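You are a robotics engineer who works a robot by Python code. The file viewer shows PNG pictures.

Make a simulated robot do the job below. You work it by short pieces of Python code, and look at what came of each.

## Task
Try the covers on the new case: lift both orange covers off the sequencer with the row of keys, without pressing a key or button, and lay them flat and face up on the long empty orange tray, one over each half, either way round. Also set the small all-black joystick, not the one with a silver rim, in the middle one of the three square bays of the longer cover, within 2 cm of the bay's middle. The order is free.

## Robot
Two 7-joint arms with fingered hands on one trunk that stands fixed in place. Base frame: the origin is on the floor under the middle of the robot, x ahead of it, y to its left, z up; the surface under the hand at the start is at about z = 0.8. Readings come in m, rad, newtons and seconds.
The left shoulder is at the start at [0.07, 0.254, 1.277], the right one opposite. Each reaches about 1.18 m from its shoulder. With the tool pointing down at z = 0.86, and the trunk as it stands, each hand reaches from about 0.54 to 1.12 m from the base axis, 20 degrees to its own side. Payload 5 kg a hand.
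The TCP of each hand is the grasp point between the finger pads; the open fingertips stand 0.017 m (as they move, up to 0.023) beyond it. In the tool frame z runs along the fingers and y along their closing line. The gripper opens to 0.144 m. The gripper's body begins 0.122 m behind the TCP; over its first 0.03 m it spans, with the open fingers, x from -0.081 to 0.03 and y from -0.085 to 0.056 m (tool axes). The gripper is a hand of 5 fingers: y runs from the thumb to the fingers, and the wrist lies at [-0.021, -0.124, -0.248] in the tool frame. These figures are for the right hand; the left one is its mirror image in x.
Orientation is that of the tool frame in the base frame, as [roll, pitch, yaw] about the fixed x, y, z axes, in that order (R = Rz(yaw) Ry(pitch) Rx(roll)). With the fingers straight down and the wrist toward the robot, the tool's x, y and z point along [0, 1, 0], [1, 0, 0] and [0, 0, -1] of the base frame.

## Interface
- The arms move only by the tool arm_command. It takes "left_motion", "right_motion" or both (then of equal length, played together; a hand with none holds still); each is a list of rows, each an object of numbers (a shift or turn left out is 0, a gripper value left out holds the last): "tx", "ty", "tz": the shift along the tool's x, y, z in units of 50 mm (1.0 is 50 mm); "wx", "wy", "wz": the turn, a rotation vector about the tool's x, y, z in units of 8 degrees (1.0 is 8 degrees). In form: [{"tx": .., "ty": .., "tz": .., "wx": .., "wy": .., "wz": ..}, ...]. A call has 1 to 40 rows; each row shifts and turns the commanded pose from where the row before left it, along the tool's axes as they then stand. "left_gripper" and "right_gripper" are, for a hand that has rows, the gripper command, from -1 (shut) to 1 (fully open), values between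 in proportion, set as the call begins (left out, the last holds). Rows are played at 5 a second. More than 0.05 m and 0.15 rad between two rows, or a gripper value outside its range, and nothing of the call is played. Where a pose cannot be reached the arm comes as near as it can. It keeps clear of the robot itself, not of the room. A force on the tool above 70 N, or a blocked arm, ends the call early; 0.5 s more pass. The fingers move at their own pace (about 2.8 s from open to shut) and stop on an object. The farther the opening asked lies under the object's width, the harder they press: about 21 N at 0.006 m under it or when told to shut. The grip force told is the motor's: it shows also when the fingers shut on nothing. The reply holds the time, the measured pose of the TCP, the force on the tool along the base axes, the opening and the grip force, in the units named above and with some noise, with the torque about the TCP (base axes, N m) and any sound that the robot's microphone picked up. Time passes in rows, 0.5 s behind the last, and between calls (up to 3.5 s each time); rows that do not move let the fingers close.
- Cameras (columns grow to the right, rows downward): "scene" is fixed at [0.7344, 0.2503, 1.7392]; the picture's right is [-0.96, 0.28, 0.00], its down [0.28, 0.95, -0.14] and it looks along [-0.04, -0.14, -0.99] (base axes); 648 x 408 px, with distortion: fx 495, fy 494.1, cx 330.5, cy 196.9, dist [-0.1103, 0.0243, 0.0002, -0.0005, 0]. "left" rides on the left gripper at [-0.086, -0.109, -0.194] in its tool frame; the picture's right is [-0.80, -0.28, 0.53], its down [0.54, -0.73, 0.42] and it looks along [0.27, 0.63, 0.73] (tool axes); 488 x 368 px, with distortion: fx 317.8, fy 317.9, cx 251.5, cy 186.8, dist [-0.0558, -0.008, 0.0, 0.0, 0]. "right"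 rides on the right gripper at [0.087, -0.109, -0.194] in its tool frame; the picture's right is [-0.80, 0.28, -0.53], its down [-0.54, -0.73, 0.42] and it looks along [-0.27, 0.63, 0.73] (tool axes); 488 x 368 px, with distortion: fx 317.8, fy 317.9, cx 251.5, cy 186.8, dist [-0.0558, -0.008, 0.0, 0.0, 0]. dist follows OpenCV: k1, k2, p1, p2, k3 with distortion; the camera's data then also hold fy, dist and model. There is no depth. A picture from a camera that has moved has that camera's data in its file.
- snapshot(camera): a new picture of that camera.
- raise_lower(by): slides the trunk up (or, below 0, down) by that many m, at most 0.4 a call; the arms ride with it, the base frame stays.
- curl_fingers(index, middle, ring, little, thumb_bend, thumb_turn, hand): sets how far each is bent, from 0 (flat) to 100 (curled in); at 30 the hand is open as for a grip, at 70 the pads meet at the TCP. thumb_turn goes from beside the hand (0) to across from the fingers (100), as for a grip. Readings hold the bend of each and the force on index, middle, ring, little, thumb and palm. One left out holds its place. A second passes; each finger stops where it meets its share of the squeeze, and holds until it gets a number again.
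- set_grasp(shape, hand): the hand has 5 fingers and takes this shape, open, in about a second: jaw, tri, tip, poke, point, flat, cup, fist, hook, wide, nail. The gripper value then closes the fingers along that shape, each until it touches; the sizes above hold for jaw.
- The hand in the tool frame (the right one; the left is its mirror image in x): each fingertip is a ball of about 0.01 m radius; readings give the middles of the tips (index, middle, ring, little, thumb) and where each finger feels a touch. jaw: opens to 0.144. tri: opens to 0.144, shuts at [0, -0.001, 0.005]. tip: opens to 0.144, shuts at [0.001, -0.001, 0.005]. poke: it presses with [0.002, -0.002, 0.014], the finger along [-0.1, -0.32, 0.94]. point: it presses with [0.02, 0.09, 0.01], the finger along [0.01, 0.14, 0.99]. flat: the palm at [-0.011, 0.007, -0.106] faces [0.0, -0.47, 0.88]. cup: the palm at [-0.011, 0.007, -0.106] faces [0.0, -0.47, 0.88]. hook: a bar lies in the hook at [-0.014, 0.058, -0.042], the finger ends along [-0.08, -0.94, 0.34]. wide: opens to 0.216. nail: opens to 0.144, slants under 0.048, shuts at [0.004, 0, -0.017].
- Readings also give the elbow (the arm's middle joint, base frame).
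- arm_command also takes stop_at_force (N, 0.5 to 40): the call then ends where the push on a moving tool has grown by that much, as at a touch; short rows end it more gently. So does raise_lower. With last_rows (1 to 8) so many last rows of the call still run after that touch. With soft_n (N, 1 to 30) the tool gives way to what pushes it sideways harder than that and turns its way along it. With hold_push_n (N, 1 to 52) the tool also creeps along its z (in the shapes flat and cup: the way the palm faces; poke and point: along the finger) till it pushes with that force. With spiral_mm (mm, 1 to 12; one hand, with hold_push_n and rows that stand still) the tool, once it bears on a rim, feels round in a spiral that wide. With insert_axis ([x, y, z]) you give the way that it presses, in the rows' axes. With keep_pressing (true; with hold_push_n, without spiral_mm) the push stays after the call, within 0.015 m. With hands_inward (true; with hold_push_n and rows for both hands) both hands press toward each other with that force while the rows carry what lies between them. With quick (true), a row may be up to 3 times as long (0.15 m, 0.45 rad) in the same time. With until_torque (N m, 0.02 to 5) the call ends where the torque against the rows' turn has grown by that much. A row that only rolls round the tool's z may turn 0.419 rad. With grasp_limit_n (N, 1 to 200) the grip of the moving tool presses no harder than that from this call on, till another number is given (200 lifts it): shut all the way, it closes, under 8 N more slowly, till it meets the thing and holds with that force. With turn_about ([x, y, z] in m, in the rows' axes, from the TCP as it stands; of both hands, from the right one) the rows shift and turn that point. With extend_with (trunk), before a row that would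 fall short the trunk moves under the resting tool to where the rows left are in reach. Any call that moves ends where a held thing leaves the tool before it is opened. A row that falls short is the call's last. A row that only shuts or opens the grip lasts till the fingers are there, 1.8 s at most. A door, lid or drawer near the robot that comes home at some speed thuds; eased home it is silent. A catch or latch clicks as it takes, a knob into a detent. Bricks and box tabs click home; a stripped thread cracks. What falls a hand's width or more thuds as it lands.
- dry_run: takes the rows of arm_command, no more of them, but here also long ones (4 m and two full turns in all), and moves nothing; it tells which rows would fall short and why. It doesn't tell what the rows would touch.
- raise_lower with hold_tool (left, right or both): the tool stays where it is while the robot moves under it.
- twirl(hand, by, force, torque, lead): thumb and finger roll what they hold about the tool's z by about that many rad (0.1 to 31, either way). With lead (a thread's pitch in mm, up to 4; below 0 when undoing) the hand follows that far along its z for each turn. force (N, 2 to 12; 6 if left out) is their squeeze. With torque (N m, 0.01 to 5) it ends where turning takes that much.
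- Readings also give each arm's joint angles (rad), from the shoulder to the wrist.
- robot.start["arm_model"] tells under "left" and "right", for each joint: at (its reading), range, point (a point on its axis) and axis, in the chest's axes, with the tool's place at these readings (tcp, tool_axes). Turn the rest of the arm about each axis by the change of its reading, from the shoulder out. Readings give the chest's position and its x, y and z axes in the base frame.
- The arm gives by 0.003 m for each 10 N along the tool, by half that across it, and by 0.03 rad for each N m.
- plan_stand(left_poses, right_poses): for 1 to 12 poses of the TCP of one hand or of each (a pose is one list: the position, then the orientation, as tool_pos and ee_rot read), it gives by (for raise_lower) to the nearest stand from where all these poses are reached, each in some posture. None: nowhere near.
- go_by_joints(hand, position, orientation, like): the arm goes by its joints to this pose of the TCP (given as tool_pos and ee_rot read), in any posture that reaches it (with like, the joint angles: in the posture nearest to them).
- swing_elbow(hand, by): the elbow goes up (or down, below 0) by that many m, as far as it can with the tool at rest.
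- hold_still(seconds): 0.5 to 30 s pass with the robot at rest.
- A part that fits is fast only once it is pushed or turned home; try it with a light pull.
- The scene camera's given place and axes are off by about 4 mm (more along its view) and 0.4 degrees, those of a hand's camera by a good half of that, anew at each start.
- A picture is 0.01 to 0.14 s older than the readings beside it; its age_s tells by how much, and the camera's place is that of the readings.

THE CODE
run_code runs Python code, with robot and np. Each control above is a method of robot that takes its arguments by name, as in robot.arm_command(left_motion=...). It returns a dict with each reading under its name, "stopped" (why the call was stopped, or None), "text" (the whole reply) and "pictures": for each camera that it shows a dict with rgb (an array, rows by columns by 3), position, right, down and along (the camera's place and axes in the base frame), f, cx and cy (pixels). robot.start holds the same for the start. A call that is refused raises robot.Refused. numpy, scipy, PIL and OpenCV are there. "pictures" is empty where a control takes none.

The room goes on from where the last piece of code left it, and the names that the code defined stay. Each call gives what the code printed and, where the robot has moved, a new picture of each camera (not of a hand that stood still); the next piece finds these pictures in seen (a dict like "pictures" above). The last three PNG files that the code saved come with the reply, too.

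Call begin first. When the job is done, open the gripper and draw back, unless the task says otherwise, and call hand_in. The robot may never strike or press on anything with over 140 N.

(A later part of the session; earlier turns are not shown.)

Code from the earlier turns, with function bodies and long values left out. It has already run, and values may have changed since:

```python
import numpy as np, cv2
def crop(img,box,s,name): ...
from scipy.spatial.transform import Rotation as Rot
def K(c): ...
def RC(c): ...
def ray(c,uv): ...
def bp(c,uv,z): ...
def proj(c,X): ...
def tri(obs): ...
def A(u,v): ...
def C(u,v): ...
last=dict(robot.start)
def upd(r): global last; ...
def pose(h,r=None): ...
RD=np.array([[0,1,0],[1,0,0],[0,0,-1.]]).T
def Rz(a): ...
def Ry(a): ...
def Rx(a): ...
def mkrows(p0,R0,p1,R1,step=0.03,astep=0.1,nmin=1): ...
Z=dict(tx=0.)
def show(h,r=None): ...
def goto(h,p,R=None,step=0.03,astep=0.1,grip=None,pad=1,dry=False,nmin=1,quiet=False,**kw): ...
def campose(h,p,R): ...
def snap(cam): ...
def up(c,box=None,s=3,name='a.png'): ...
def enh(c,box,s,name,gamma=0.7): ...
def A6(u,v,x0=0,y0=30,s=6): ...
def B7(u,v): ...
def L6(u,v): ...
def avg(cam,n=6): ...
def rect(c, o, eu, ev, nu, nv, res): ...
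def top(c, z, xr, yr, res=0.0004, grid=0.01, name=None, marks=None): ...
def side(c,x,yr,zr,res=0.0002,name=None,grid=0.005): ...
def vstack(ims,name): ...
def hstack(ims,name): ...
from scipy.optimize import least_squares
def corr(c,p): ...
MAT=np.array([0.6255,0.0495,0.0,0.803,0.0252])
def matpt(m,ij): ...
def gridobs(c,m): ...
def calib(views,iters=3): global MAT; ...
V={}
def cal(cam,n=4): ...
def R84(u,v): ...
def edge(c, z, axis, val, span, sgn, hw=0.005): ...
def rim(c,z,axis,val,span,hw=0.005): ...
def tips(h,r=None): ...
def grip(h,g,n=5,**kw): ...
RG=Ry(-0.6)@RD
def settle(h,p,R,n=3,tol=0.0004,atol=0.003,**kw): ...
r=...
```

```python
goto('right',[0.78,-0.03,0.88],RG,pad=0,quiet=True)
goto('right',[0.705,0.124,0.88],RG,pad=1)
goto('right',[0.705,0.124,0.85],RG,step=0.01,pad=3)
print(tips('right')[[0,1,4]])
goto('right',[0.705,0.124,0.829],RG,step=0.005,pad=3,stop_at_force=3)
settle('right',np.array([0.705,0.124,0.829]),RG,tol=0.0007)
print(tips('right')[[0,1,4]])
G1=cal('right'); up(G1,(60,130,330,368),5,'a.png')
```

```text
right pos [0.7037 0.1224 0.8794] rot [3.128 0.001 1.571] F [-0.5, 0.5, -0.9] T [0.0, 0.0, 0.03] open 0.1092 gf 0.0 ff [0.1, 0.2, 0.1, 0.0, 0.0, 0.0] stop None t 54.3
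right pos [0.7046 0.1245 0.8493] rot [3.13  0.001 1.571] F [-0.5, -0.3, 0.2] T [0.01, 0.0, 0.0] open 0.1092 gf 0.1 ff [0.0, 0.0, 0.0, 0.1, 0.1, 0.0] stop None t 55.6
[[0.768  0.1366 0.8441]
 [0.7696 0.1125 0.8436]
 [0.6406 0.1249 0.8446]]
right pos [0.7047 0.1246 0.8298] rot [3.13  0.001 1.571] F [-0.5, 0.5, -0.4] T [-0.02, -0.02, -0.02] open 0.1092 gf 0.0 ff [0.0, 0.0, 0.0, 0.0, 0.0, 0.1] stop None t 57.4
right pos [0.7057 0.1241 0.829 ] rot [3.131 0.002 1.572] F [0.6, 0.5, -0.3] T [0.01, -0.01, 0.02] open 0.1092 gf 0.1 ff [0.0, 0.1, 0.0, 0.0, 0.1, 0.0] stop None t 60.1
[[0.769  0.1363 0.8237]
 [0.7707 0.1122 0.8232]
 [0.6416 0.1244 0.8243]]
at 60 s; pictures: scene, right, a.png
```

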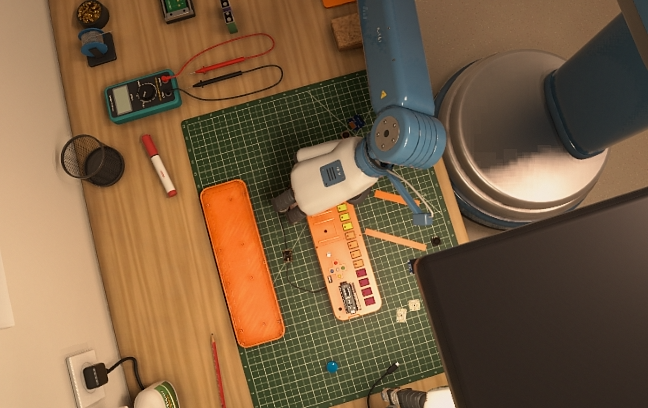

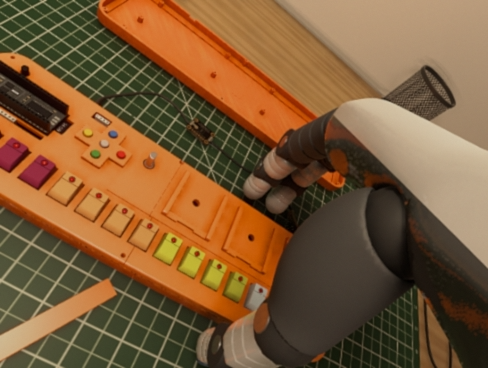

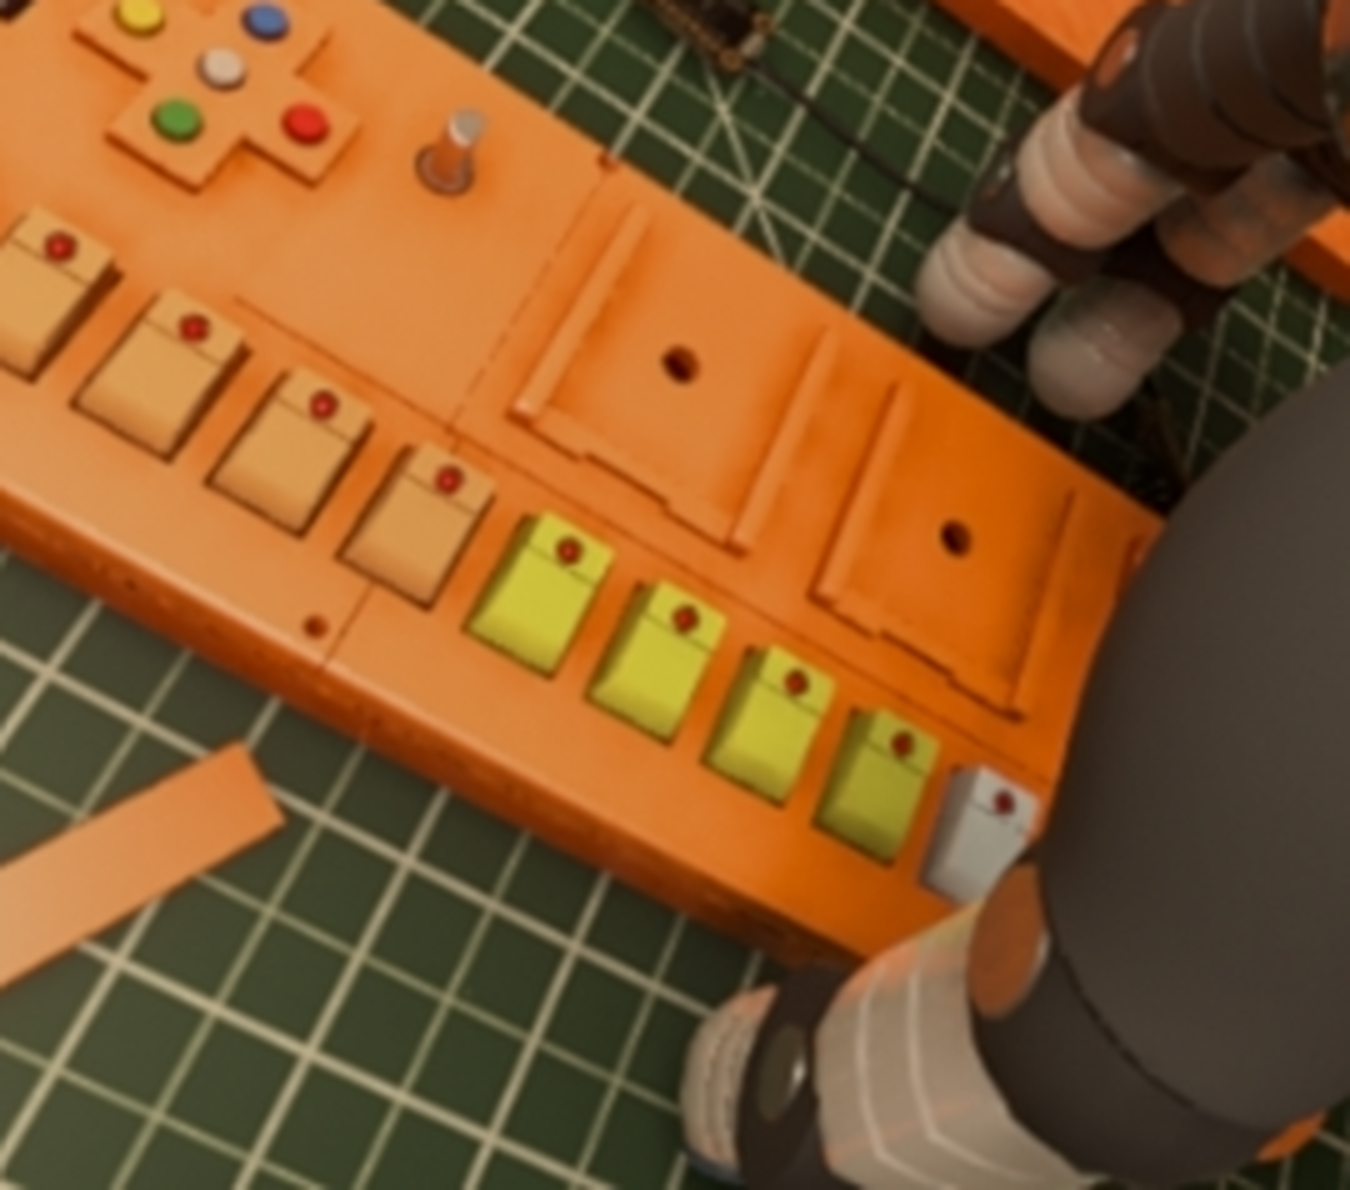

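```python
def st(h):
    r=last
    print(np.array(r[h+'_tool_pos']),r[h+'_ee_rot'],'open',r[h+'_opening'],'gf',r[h+'_gripper_force'],'ff',r[h+'_finger forces'],'F',r.get(h+'_mean force'),'T',r[h+'_ft_torque'],r['stopped'])
    p,R=pose(h)
    print('  tips',tips(h)[[0,1,4]].round(4).tolist())
    for l in r['text'].split('\n'):
        if l.startswith(h+'_touch'):
            t=eval(l.split(':',1)[1].replace('-,','None,').replace('-]','None]'))
            print('  touch',[None if a is None else (p+R@np.array(a)).round(4).tolist() for a in t])
        elif any(w in l.lower() for w in ['sound','heard','click','thud','short']): print('   >',l)
r=grip('right',0.33,4,grasp_limit_n=5); st('right')
r=grip('right',0.16,8,grasp_limit_n=5); st('right')
```

```text
[0.7057 0.124  0.829 ] [3.131, 0.002, 1.572] open 0.0967 gf 0.1 ff [0.0, 0.0, 0.0, 0.0, 0.0, 0.0] F [-0.25, 0.03, 0.06] T [-0.02, 0.01, 0.02] None
  tips [[0.7638, 0.1358, 0.8238], [0.7631, 0.1114, 0.8243], [0.6465, 0.1239, 0.8243]]
[0.7057 0.124  0.8289] [3.131, 0.002, 1.572] open 0.0877 gf 4.7 ff [1.9, 2.2, 0.0, 0.1, 4.2, 0.0] F [-0.03, -0.12, 0.13] T [0.02, -0.01, 0.0] None
  tips [[0.7587, 0.136, 0.8236], [0.7591, 0.1122, 0.824], [0.6514, 0.1237, 0.8237]]
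  touch [[0.7504, 0.1365, 0.824], [0.7507, 0.1118, 0.8249], None, None, [0.6596, 0.1236, 0.823]]
at 64 s; pictures: scene, right
```

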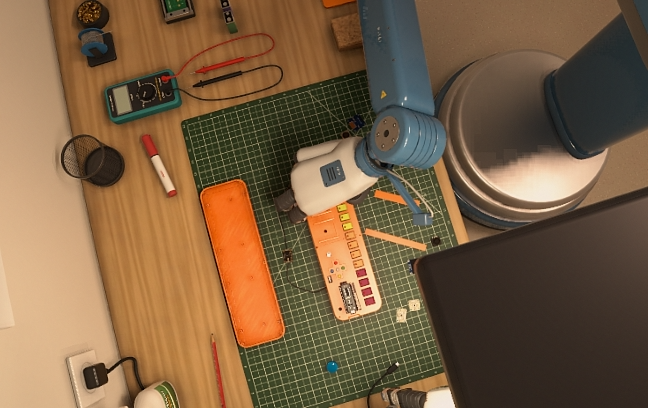

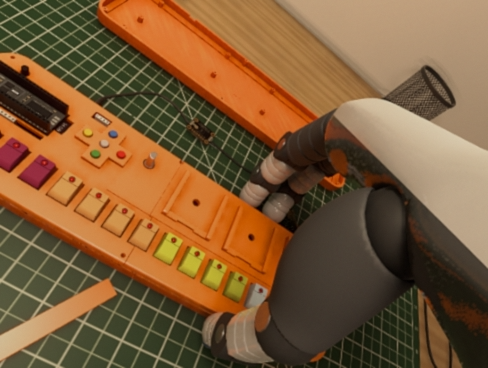

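```python
G2=cal('right'); pG,RGm=pose('right')
def vmove(h,dz,n,pad=3,**kw):
    p,R=pose(h); t=R.T@np.array([0,0,dz/n])/0.05
    rows=[dict(tx=float(t[0]),ty=float(t[1]),tz=float(t[2]))]*n+[Z]*pad
    return upd(robot.arm_command(**{h+'_motion':rows},**kw))
r=vmove('right',0.004,4); st('right')
G3=cal('right')
up(G3,(0,100,330,368),4,'a.png')
```

```text
[0.7049 0.124  0.8332] [3.131, 0.002, 1.572] open 0.0877 gf 5.0 ff [1.9, 2.3, 0.1, 0.0, 4.2, 0.1] F [0.27, -0.25, -1.03] T [-0.02, 0.01, 0.0] None
  tips [[0.7579, 0.136, 0.8279], [0.7583, 0.1122, 0.8283], [0.6506, 0.1237, 0.828]]
  touch [[0.7492, 0.1354, 0.8268], [0.7502, 0.112, 0.8286], None, None, [0.6595, 0.1244, 0.8271]]
at 65 s; pictures: scene, right, a.png
```

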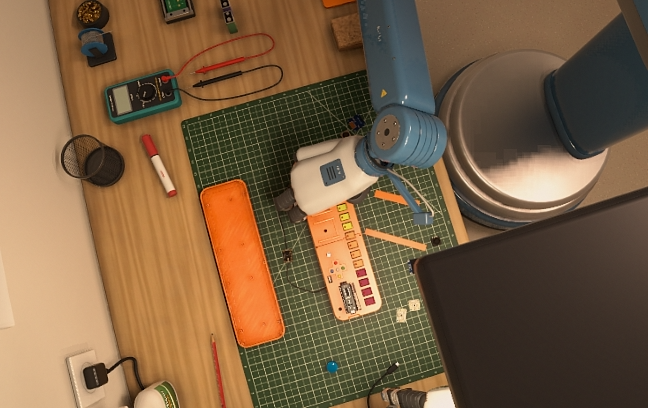

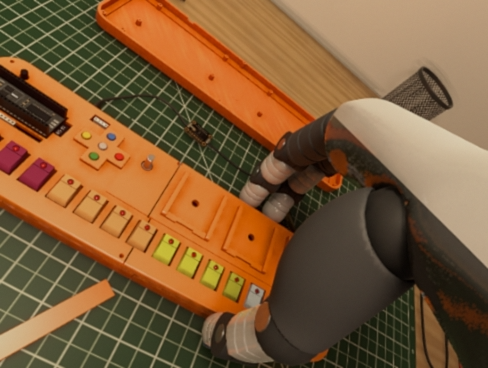

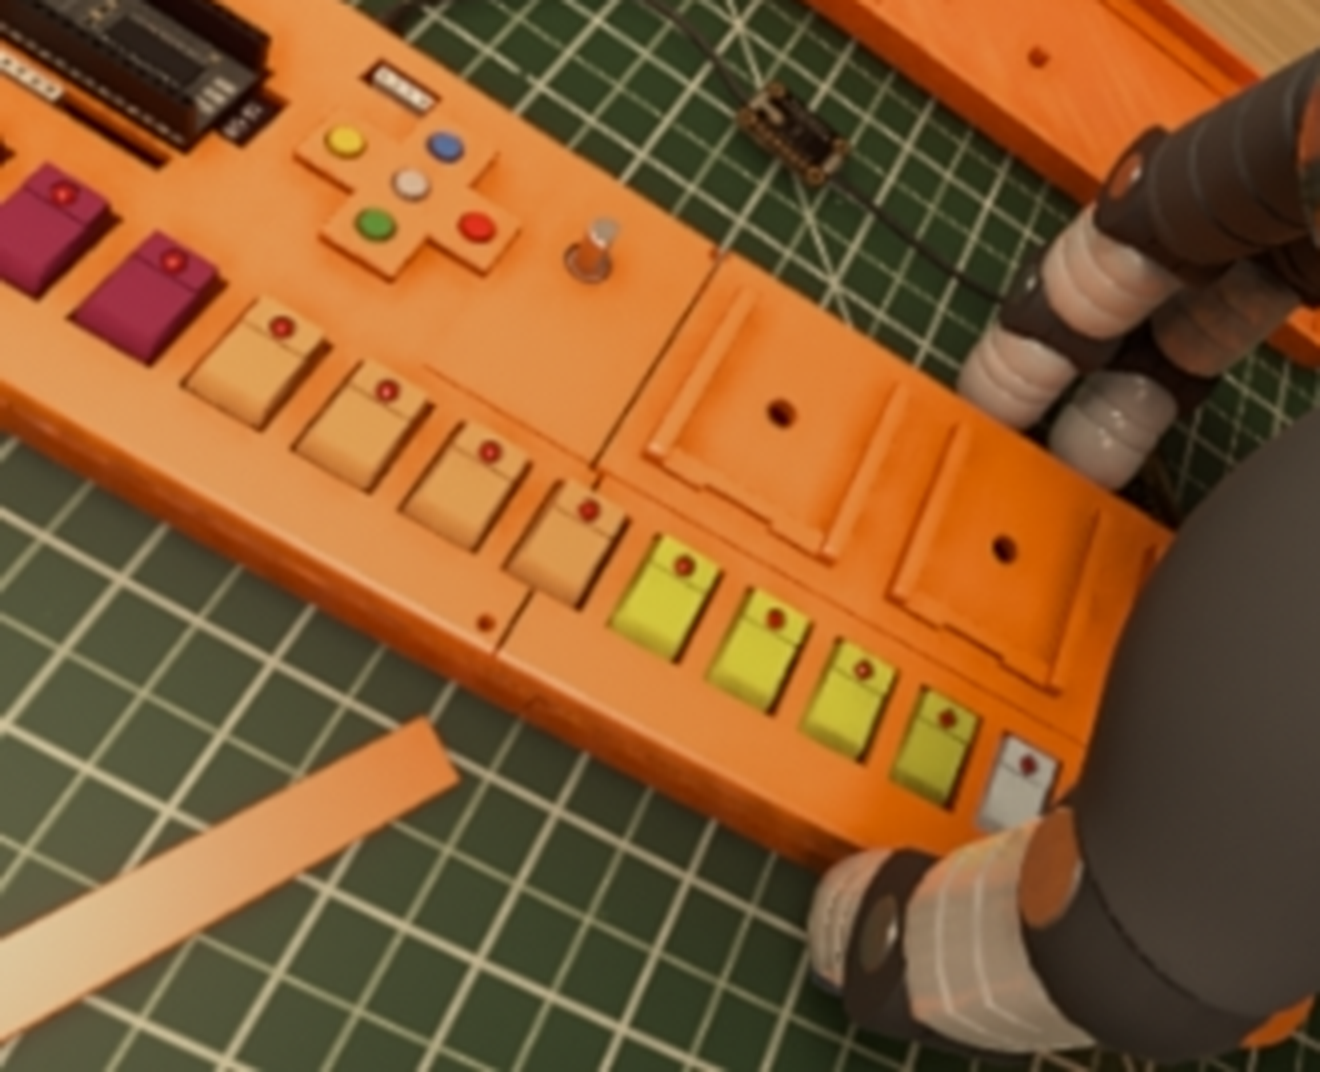

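```python
r=vmove('right',0.012,8,pad=2); st('right')
G4=cal('right')
r=vmove('right',0.025,8); st('right')
G5=cal('right')
up(G4,(0,100,330,368),4,'a.png');up(G5,(0,100,330,368),4,'b.png')
```

```text
[0.7042 0.1241 0.8462] [3.131, 0.002, 1.572] open 0.0877 gf 5.1 ff [1.8, 2.3, 0.0, 0.1, 4.2, 0.1] F [0.2, -0.15, -0.53] T [-0.01, 0.0, 0.05] None
  tips [[0.7572, 0.1361, 0.8409], [0.7576, 0.1123, 0.8413], [0.6499, 0.1238, 0.841]]
  touch [[0.7492, 0.136, 0.8406], [0.75, 0.1124, 0.8418], None, None, [0.6582, 0.1236, 0.8409]]
[0.705  0.1243 0.8704] [3.131, 0.002, 1.572] open 0.0877 gf 4.8 ff [2.0, 2.3, 0.0, 0.0, 4.3, 0.0] F [0.24, 0.02, -0.77] T [0.02, 0.03, -0.03] None
  tips [[0.758, 0.1363, 0.8651], [0.7584, 0.1125, 0.8655], [0.6507, 0.124, 0.8652]]
  touch [[0.7498, 0.1364, 0.8648], [0.75, 0.1127, 0.8658], None, None, [0.6588, 0.1233, 0.8649]]
at 70 s; pictures: scene, right, a.png, b.png
```

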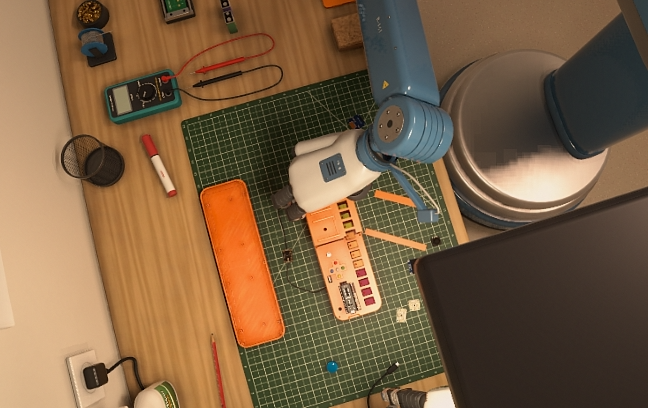

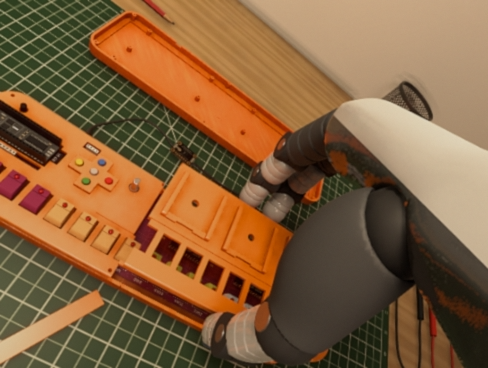

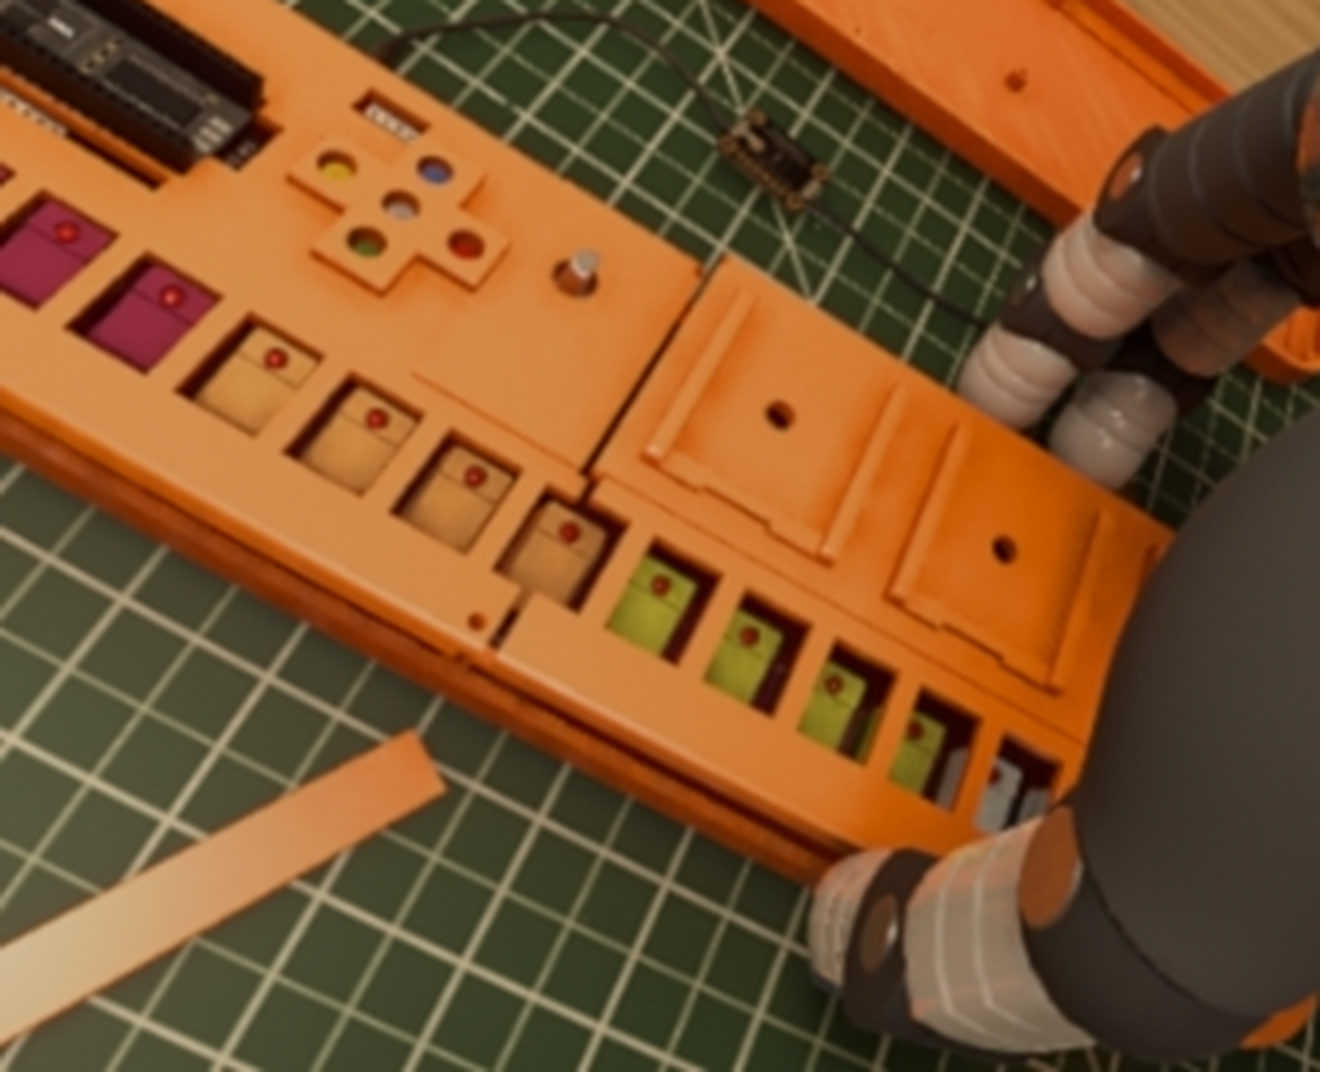

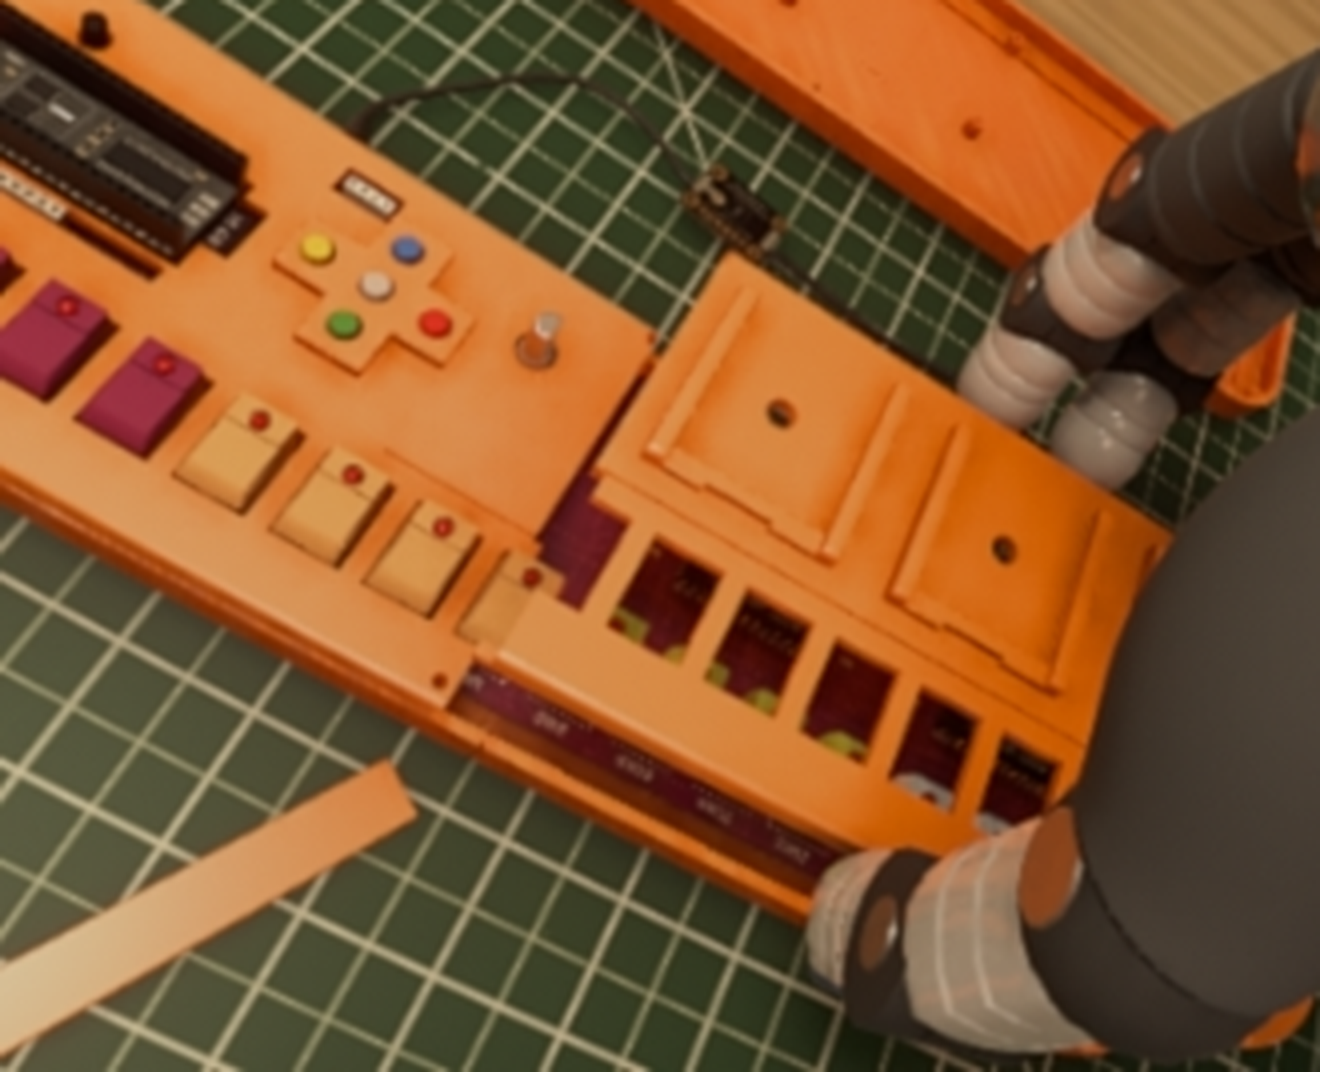

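```python
def refine(c,verbose=True):
    o=gridobs(c,MAT)
    if len(o)<3: print('few',len(o)); return c
    def f(e):
        cc=corr(c,e)
        return np.r_[e/np.array([.0003]*3+[.0015]*3),((proj(cc,matpt(MAT,o[:,:2])).reshape(-1,2)-o[:,2:])/0.2).ravel()]
    s=least_squares(f,np.zeros(6),loss='soft_l1',x_scale=0.001)
    if verbose: print('refine n',len(o),s.x*1000,np.sqrt(np.mean(s.fun**2)))
    return corr(c,s.x)
def blob(c,uv,r=5):
    u,v=int(round(uv[0])),int(round(uv[1]))
    p=c['rgb'][v-r:v+r+1,u-r:u+r+1,0].astype(float)
    w=np.clip(np.percentile(p,80)*0.8-p,0,None)
    Y,X=np.mgrid[v-r:v+r+1,u-r:u+r+1]
    return np.array([(w*X).sum(),(w*Y).sum()])/w.sum()
g2=refine(G2)
for c in (G2,G3,G4,G5): print(blob(c,(194.6,202.6),6),blob(c,(250.6,236.8),6))
print(bp(g2,[blob(G2,(194.6,202.6),6),blob(G2,(250.6,236.8),6)],0.8268))
print('edges g2',edge(g2,0.826,0,0.6585,(0.15,0.19),-1),edge(g2,0.826,0,0.6585,(0.21,0.25),-1),edge(g2,0.827,0,0.749,(0.16,0.19),1),edge(g2,0.827,0,0.749,(0.22,0.26),1))
goto('right',[0.7057+0.1864,0.124-0.0013,0.87],RGm,step=0.015,pad=2)
goto('right',[0.7057+0.1864,0.124-0.0013,0.836],RGm,step=0.006,pad=3,stop_at_force=4); st('right')
G6=cal('right');up(G6,(0,100,330,368),4,'a.png')
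print(blob(G6,(194.6,202.6),6),blob(G6,(250.6,236.8),6))
```

```text
refine n 5 [ 0.0189  0.0092  1.0061 -0.3425  0.237  -0.5662] 0.87356156160179
[195.3924 202.4276] [250.6722 236.9207]
[194.5695 203.1704] [250.4568 237.0165]
[194.1375 203.7238] [250.3923 237.0806]
[194.2354 203.4552] [250.3148 237.0433]
[[0.7229 0.1763 0.8268]
 [0.7233 0.1251 0.8268]]
edges g2 0.6594 0.6592 0.7492 0.7486
right pos [0.8925 0.1233 0.8708] rot [3.129 0.    1.572] F [1.4, -0.5, 0.4] T [0.03, 0.02, -0.01] open 0.0877 gf 5.1 ff [1.9, 2.3, 0.1, 0.0, 4.3, 0.0] stop None t 73.2
   > right_touch: [[0.0115, 0.0454, 0.0067], [-0.0122, 0.0446, 0.0051], -, -, [-0.0002, -0.0462, 0.0051]]
right pos [0.891  0.1229 0.835 ] rot [3.13  0.    1.572] F [-0.5, -0.6, 0.4] T [-0.01, -0.01, 0.0] open 0.0877 gf 5.2 ff [1.9, 2.3, 0.0, 0.0, 4.3, 0.0] stop None t 75.3
   > right_touch: [[0.0119, 0.0449, 0.0066], [-0.0117, 0.0456, 0.0051], -, -, [0.0003, -0.0458, 0.005]]
[0.891  0.1229 0.835 ] [3.13, 0.0, 1.572] open 0.0877 gf 5.2 ff [1.9, 2.3, 0.0, 0.0, 4.3, 0.0] F [-0.3, -0.22, -0.95] T [-0.01, -0.01, 0.0] None
  tips [[0.944, 0.1349, 0.8298], [0.9444, 0.1111, 0.8301], [0.8367, 0.1226, 0.8298]]
  touch [[0.936, 0.1349, 0.8289], [0.9367, 0.1113, 0.8304], None, None, [0.8453, 0.1231, 0.8295]]
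[194.8143 203.3566] [250.6905 237.3809]
at 75 s; pictures: scene, right, a.png
```

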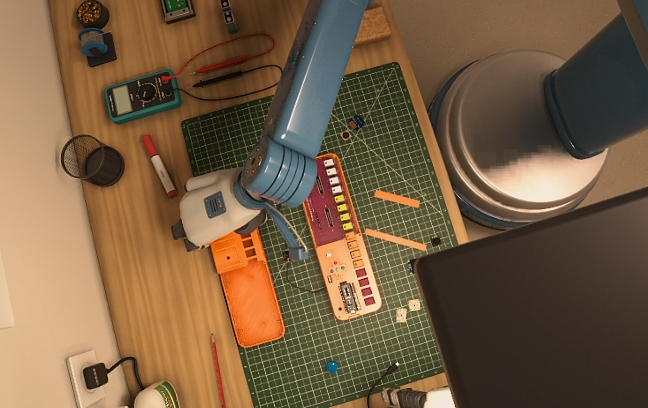

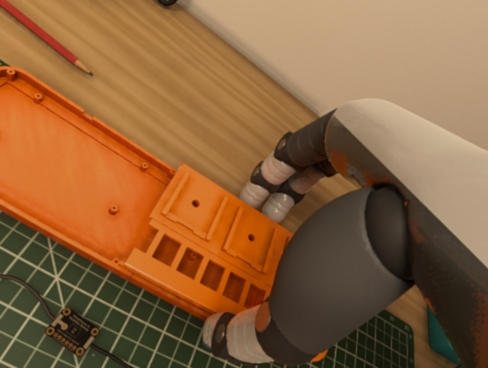

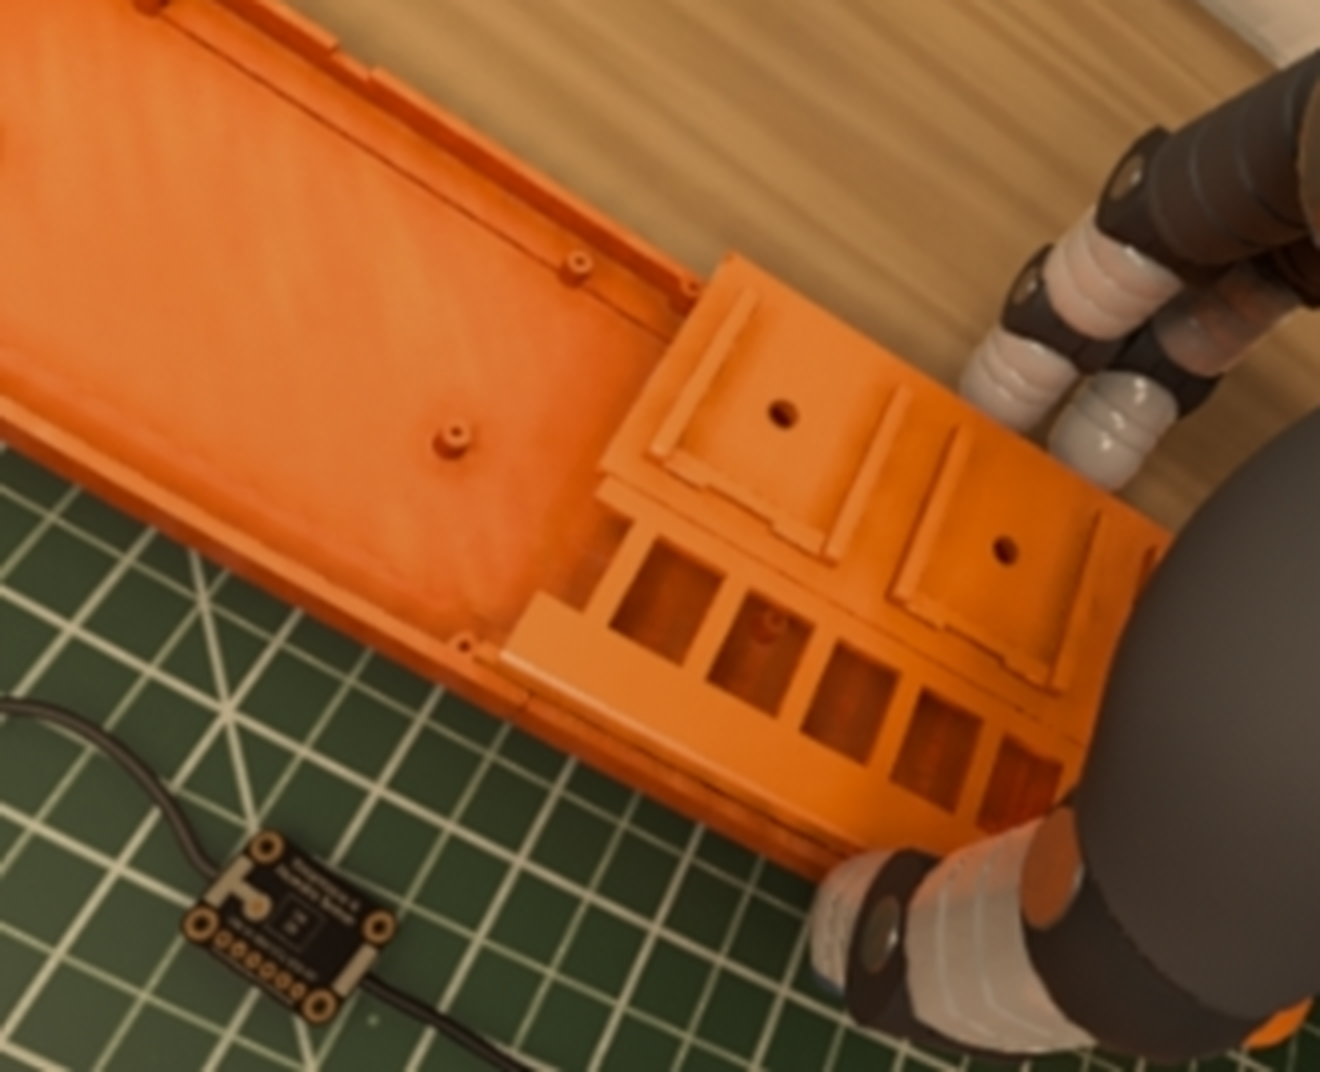

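```python
def feat(c):
    g=c['rgb'][...,0].astype(np.float32)*0.5+c['rgb'][...,1].astype(np.float32)*0.5
    g=np.log(g+10); return cv2.GaussianBlur(g,(0,0),0.8)-cv2.GaussianBlur(g,(0,0),2.5)
from scipy.ndimage import map_coordinates
def track(c0,c1,pts,x0=None,ctr=None):
    # pts: world points of the cover in c0; returns rigid motion (about ctr) taking them to their place in c1
    f0,f1=feat(c0),feat(c1)
    uv=proj(c0,pts);a=map_coordinates(f0,[uv[:,1],uv[:,0]],order=3)
    ctr=pts.mean(0) if ctr is None else np.array(ctr)
    def T(x,p): return (p-ctr)@Rot.from_rotvec(x[3:]).as_matrix().T+ctr+x[:3]
    def f(x):
        uv=proj(c1,T(x,pts));return (map_coordinates(f1,[uv[:,1],uv[:,0]],order=1)-a)/0.02
    s=least_squares(f,x0,loss='cauchy',x_scale=[.001]*3+[.01]*3,diff_step=None,jac='3-point')
    return s.x,np.sqrt(np.mean(s.fun**2)),(lambda p:T(s.x,np.array(p,float)))
X,Y=np.meshgrid(np.arange(0.698,0.745,0.0006),np.arange(0.105,0.196,0.0006))
ptsL=np.c_[X.ravel(),Y.ravel(),np.full(X.size,0.8275)]
X,Y=np.meshgrid(np.arange(0.656,0.668,0.0006),np.arange(0.14,0.193,0.0006))
ptsL=np.r_[ptsL,np.c_[X.ravel(),Y.ravel(),np.full(X.size,0.826)]]
g6=refine(G6)
cornersL=np.array([[0.6592,0.0333,0.826],[0.7494,0.0333,0.826],[0.7494,0.2,0.826],[0.6592,0.2,0.826]])
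for a,b in ((G2,G6),(g2,g6)):
    x,e,T=track(a,b,ptsL,np.r_[pose('right')[0]-pG,0,0,0],ctr=[0.7043,0.124,0.826]);print(x,e);print(T(cornersL))
print('tray near',edge(g6,0.8177,0,0.845,(0.22,0.27),-1),'far',edge(g6,0.8177,0,0.936,(0.22,0.26),1))
up(G6,(100,235,160,295),16,'a.png')
top(g6,0.8177,(0.83,0.95),(0.1,0.35),0.0002,name='b.png')
```

```text
few 0
[ 0.1853 -0.0009  0.0066 -0.0211 -0.0313 -0.0183] 2.4695246
[[0.8429 0.0333 0.833 ]
 [0.933  0.0317 0.8359]
 [0.9361 0.1983 0.8324]
 [0.846  0.1999 0.8296]]
[ 0.1853 -0.0009  0.0064 -0.0259 -0.0475 -0.0133] 2.5297608
[[0.8433 0.033  0.8326]
 [0.9334 0.0319 0.8369]
 [0.9357 0.1985 0.8326]
 [0.8456 0.1996 0.8283]]
tray near 0.8443999999999999 far 0.9353
at 75 s; pictures: a.png, b.png
```

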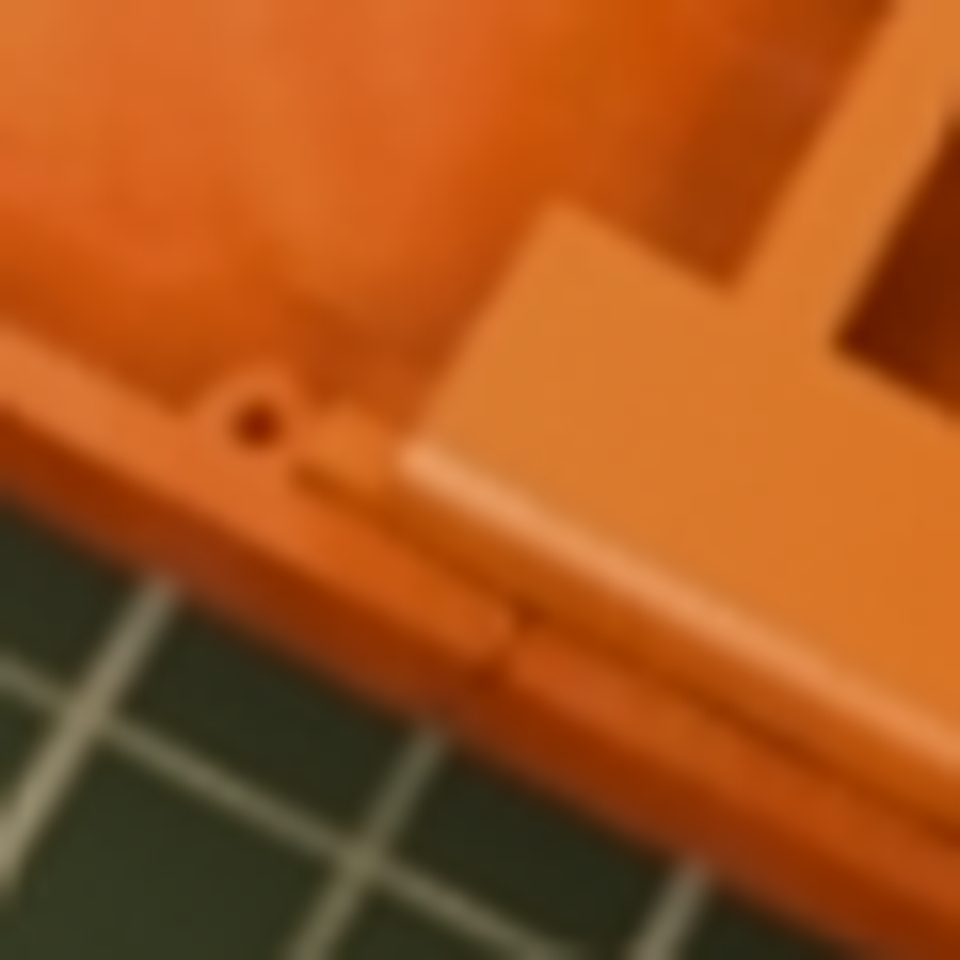

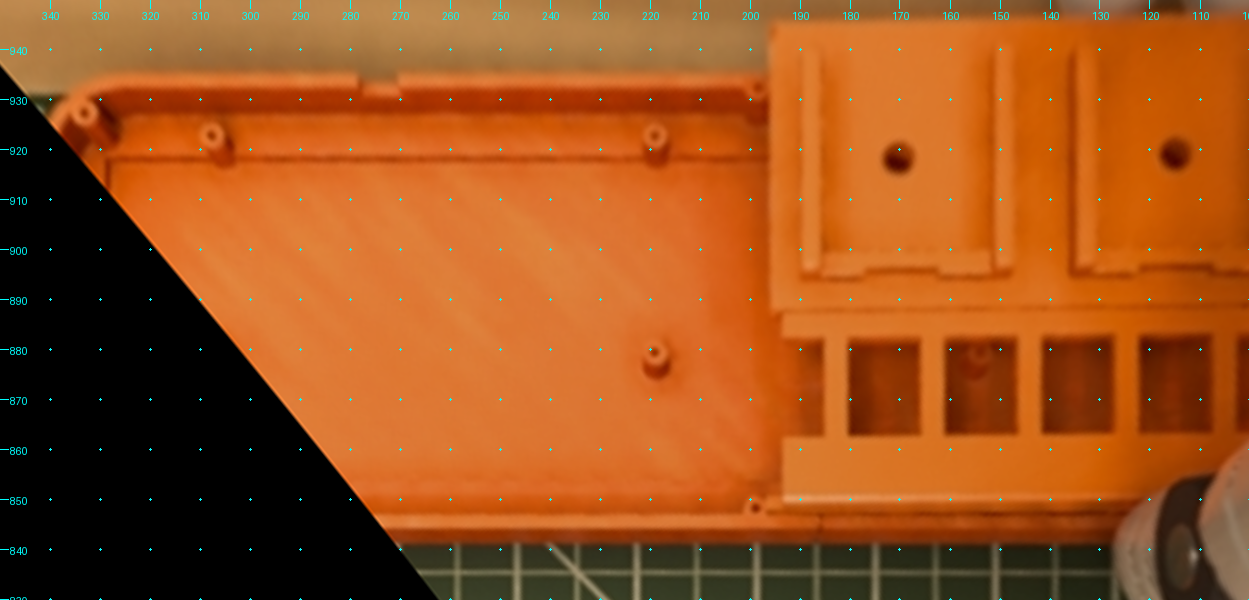

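```python
def shift(c0,c1,uv,r=6):
    f0,f1=feat(c0),feat(c1)
    Y,X=np.mgrid[-r:r+1,-r:r+1];X=X+uv[0];Y=Y+uv[1]
    a=map_coordinates(f0,[Y,X],order=3);a=(a-a.mean())/a.std()
    best=[]
    from scipy.optimize import minimize
    def f(d):
        b=map_coordinates(f1,[Y+d[1],X+d[0]],order=1);b=(b-b.mean())/b.std();return -(a*b).mean()
    g=min(((f((i,j)),(i,j)) for i in np.arange(-3,3.1,.5) for j in np.arange(-3,3.1,.5)))
    s=minimize(f,np.array(g[1])+0.01,method='Nelder-Mead',options=dict(initial_simplex=np.array(g[1])+np.array([[0,0],[.3,0],[0,.3]])))
    return s.x,-s.fun
for uv in [(195,202),(251,237),(166,213),(207,238),(226,249),(264,271),(187,175),(226,198),(240,208)]:
    print(uv,shift(G2,G6,uv))
# predicted pixel shifts for a rotation about the pinch axis
for a in (-0.01,-0.02,-0.03):
    P0=bp(G2,[(195,202),(251,237),(166,213),(207,238),(187,175)],0.8275)
    P1=(P0-[0.7043,0.124,0.8238])@Rot.from_rotvec([a,0,0]).as_matrix().T+[0.7043,0.124,0.8238]
    print(a,(proj(G2,P1)-proj(G2,P0)).round(2).tolist())
```

```text
(195, 202) (array([-0.5835,  0.9169]), np.float64(0.9973711371421814))
(251, 237) (array([-0.0111,  0.4892]), np.float64(0.9954169392585754))
(166, 213) (array([-0.7172,  1.3275]), np.float64(0.9209124445915222))
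(207, 238) (array([-0.3363,  0.8603]), np.float64(0.9567883610725403))
(226, 249) (array([-0.3939,  0.5835]), np.float64(0.9673848152160645))
(264, 271) (array([0.2681, 0.4543]), np.float64(0.9082719087600708))
(187, 175) (array([-0.5013,  0.9131]), np.float64(0.8797728419303894))
(226, 198) (array([-0.5376,  0.9337]), np.float64(0.8636576533317566))
(240, 208) (array([-0.3078,  0.425 ]), np.float64(0.963111937046051))
-0.01 [[-0.33, 0.26], [-0.04, -0.02], [-0.37, 0.34], [-0.24, 0.12], [-0.38, 0.38]]
-0.02 [[-0.65, 0.52], [-0.09, -0.04], [-0.73, 0.67], [-0.48, 0.24], [-0.76, 0.77]]
-0.03 [[-0.97, 0.78], [-0.13, -0.06], [-1.08, 1.02], [-0.71, 0.37], [-1.12, 1.17]]
at 75 s; pictures: none, as the robot has not moved
```

```python
RP=Rot.from_rotvec([0.019,0,0]).as_matrix()@RGm
def report(c,p):
    dz=p[2]-pG[2]
    b=bp(c,[blob(c,(194.6,203.2),6),blob(c,(250.6,237.3),6)],0.8268+dz)
    print('bays',b[:,:2].tolist(),'shift',(b[:,:2]-[[0.7231,0.1764],[0.7231,0.1253]]).round(4).tolist())
    print('cover near',edge(c,0.826+dz,0,0.845,(0.15,0.19),-1,0.003),'far',edge(c,0.827+dz,0,0.935,(0.16,0.19),1))
    print('tray near',edge(c,0.8177,0,0.845,(0.21,0.25),-1),'far',edge(c,0.8177,0,0.936,(0.21,0.26),1))
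    uv=proj(c,[0.8485,0.1992,0.8177]);print('post',bp(c,blob(c,uv,2),0.8177))
goto('right',[0.8915,0.1227,0.829],RP,step=0.002,pad=3,stop_at_force=3); st('right')
G7=cal('right'); report(G7,pose('right')[0])
top(G7,0.8177,(0.83,0.95),(0.1,0.35),0.0002,name='b.png');up(G7,(0,100,330,368),4,'a.png')
```

```text
right pos [0.8922 0.1236 0.8294] rot [ 3.125 -0.015  1.573] F [0.2, -0.7, -1.5] T [-0.02, 0.03, 0.0] open 0.0877 gf 5.1 ff [1.9, 2.1, 0.1, 0.0, 4.2, 0.1] stop None t 76.9
   > right_touch: [[0.0123, 0.0454, 0.0055], [-0.0116, 0.0454, 0.0047], -, -, [0.0004, -0.0458, 0.0046]]
[0.8922 0.1236 0.8294] [3.125, -0.015, 1.573] open 0.0877 gf 5.1 ff [1.9, 2.1, 0.1, 0.0, 4.2, 0.1] F [-0.27, -0.13, -0.5] T [-0.02, 0.03, 0.0] None
  tips [[0.9453, 0.1357, 0.8247], [0.9456, 0.1119, 0.8246], [0.838, 0.1242, 0.8233]]
  touch [[0.9377, 0.1361, 0.8248], [0.9377, 0.1122, 0.8253], None, None, [0.8465, 0.124, 0.824]]
bays [[0.9099814825565966, 0.1752384283360816], [0.9100335355567795, 0.12402376362245535]] shift [[0.1869, -0.0012], [0.1869, -0.0013]]
cover near 0.8464999999999999 far 0.9363
tray near 0.8444999999999999 far 0.9356000000000001
post [0.8487 0.2005 0.8177]
at 77 s; pictures: scene, right, b.png, a.png
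```

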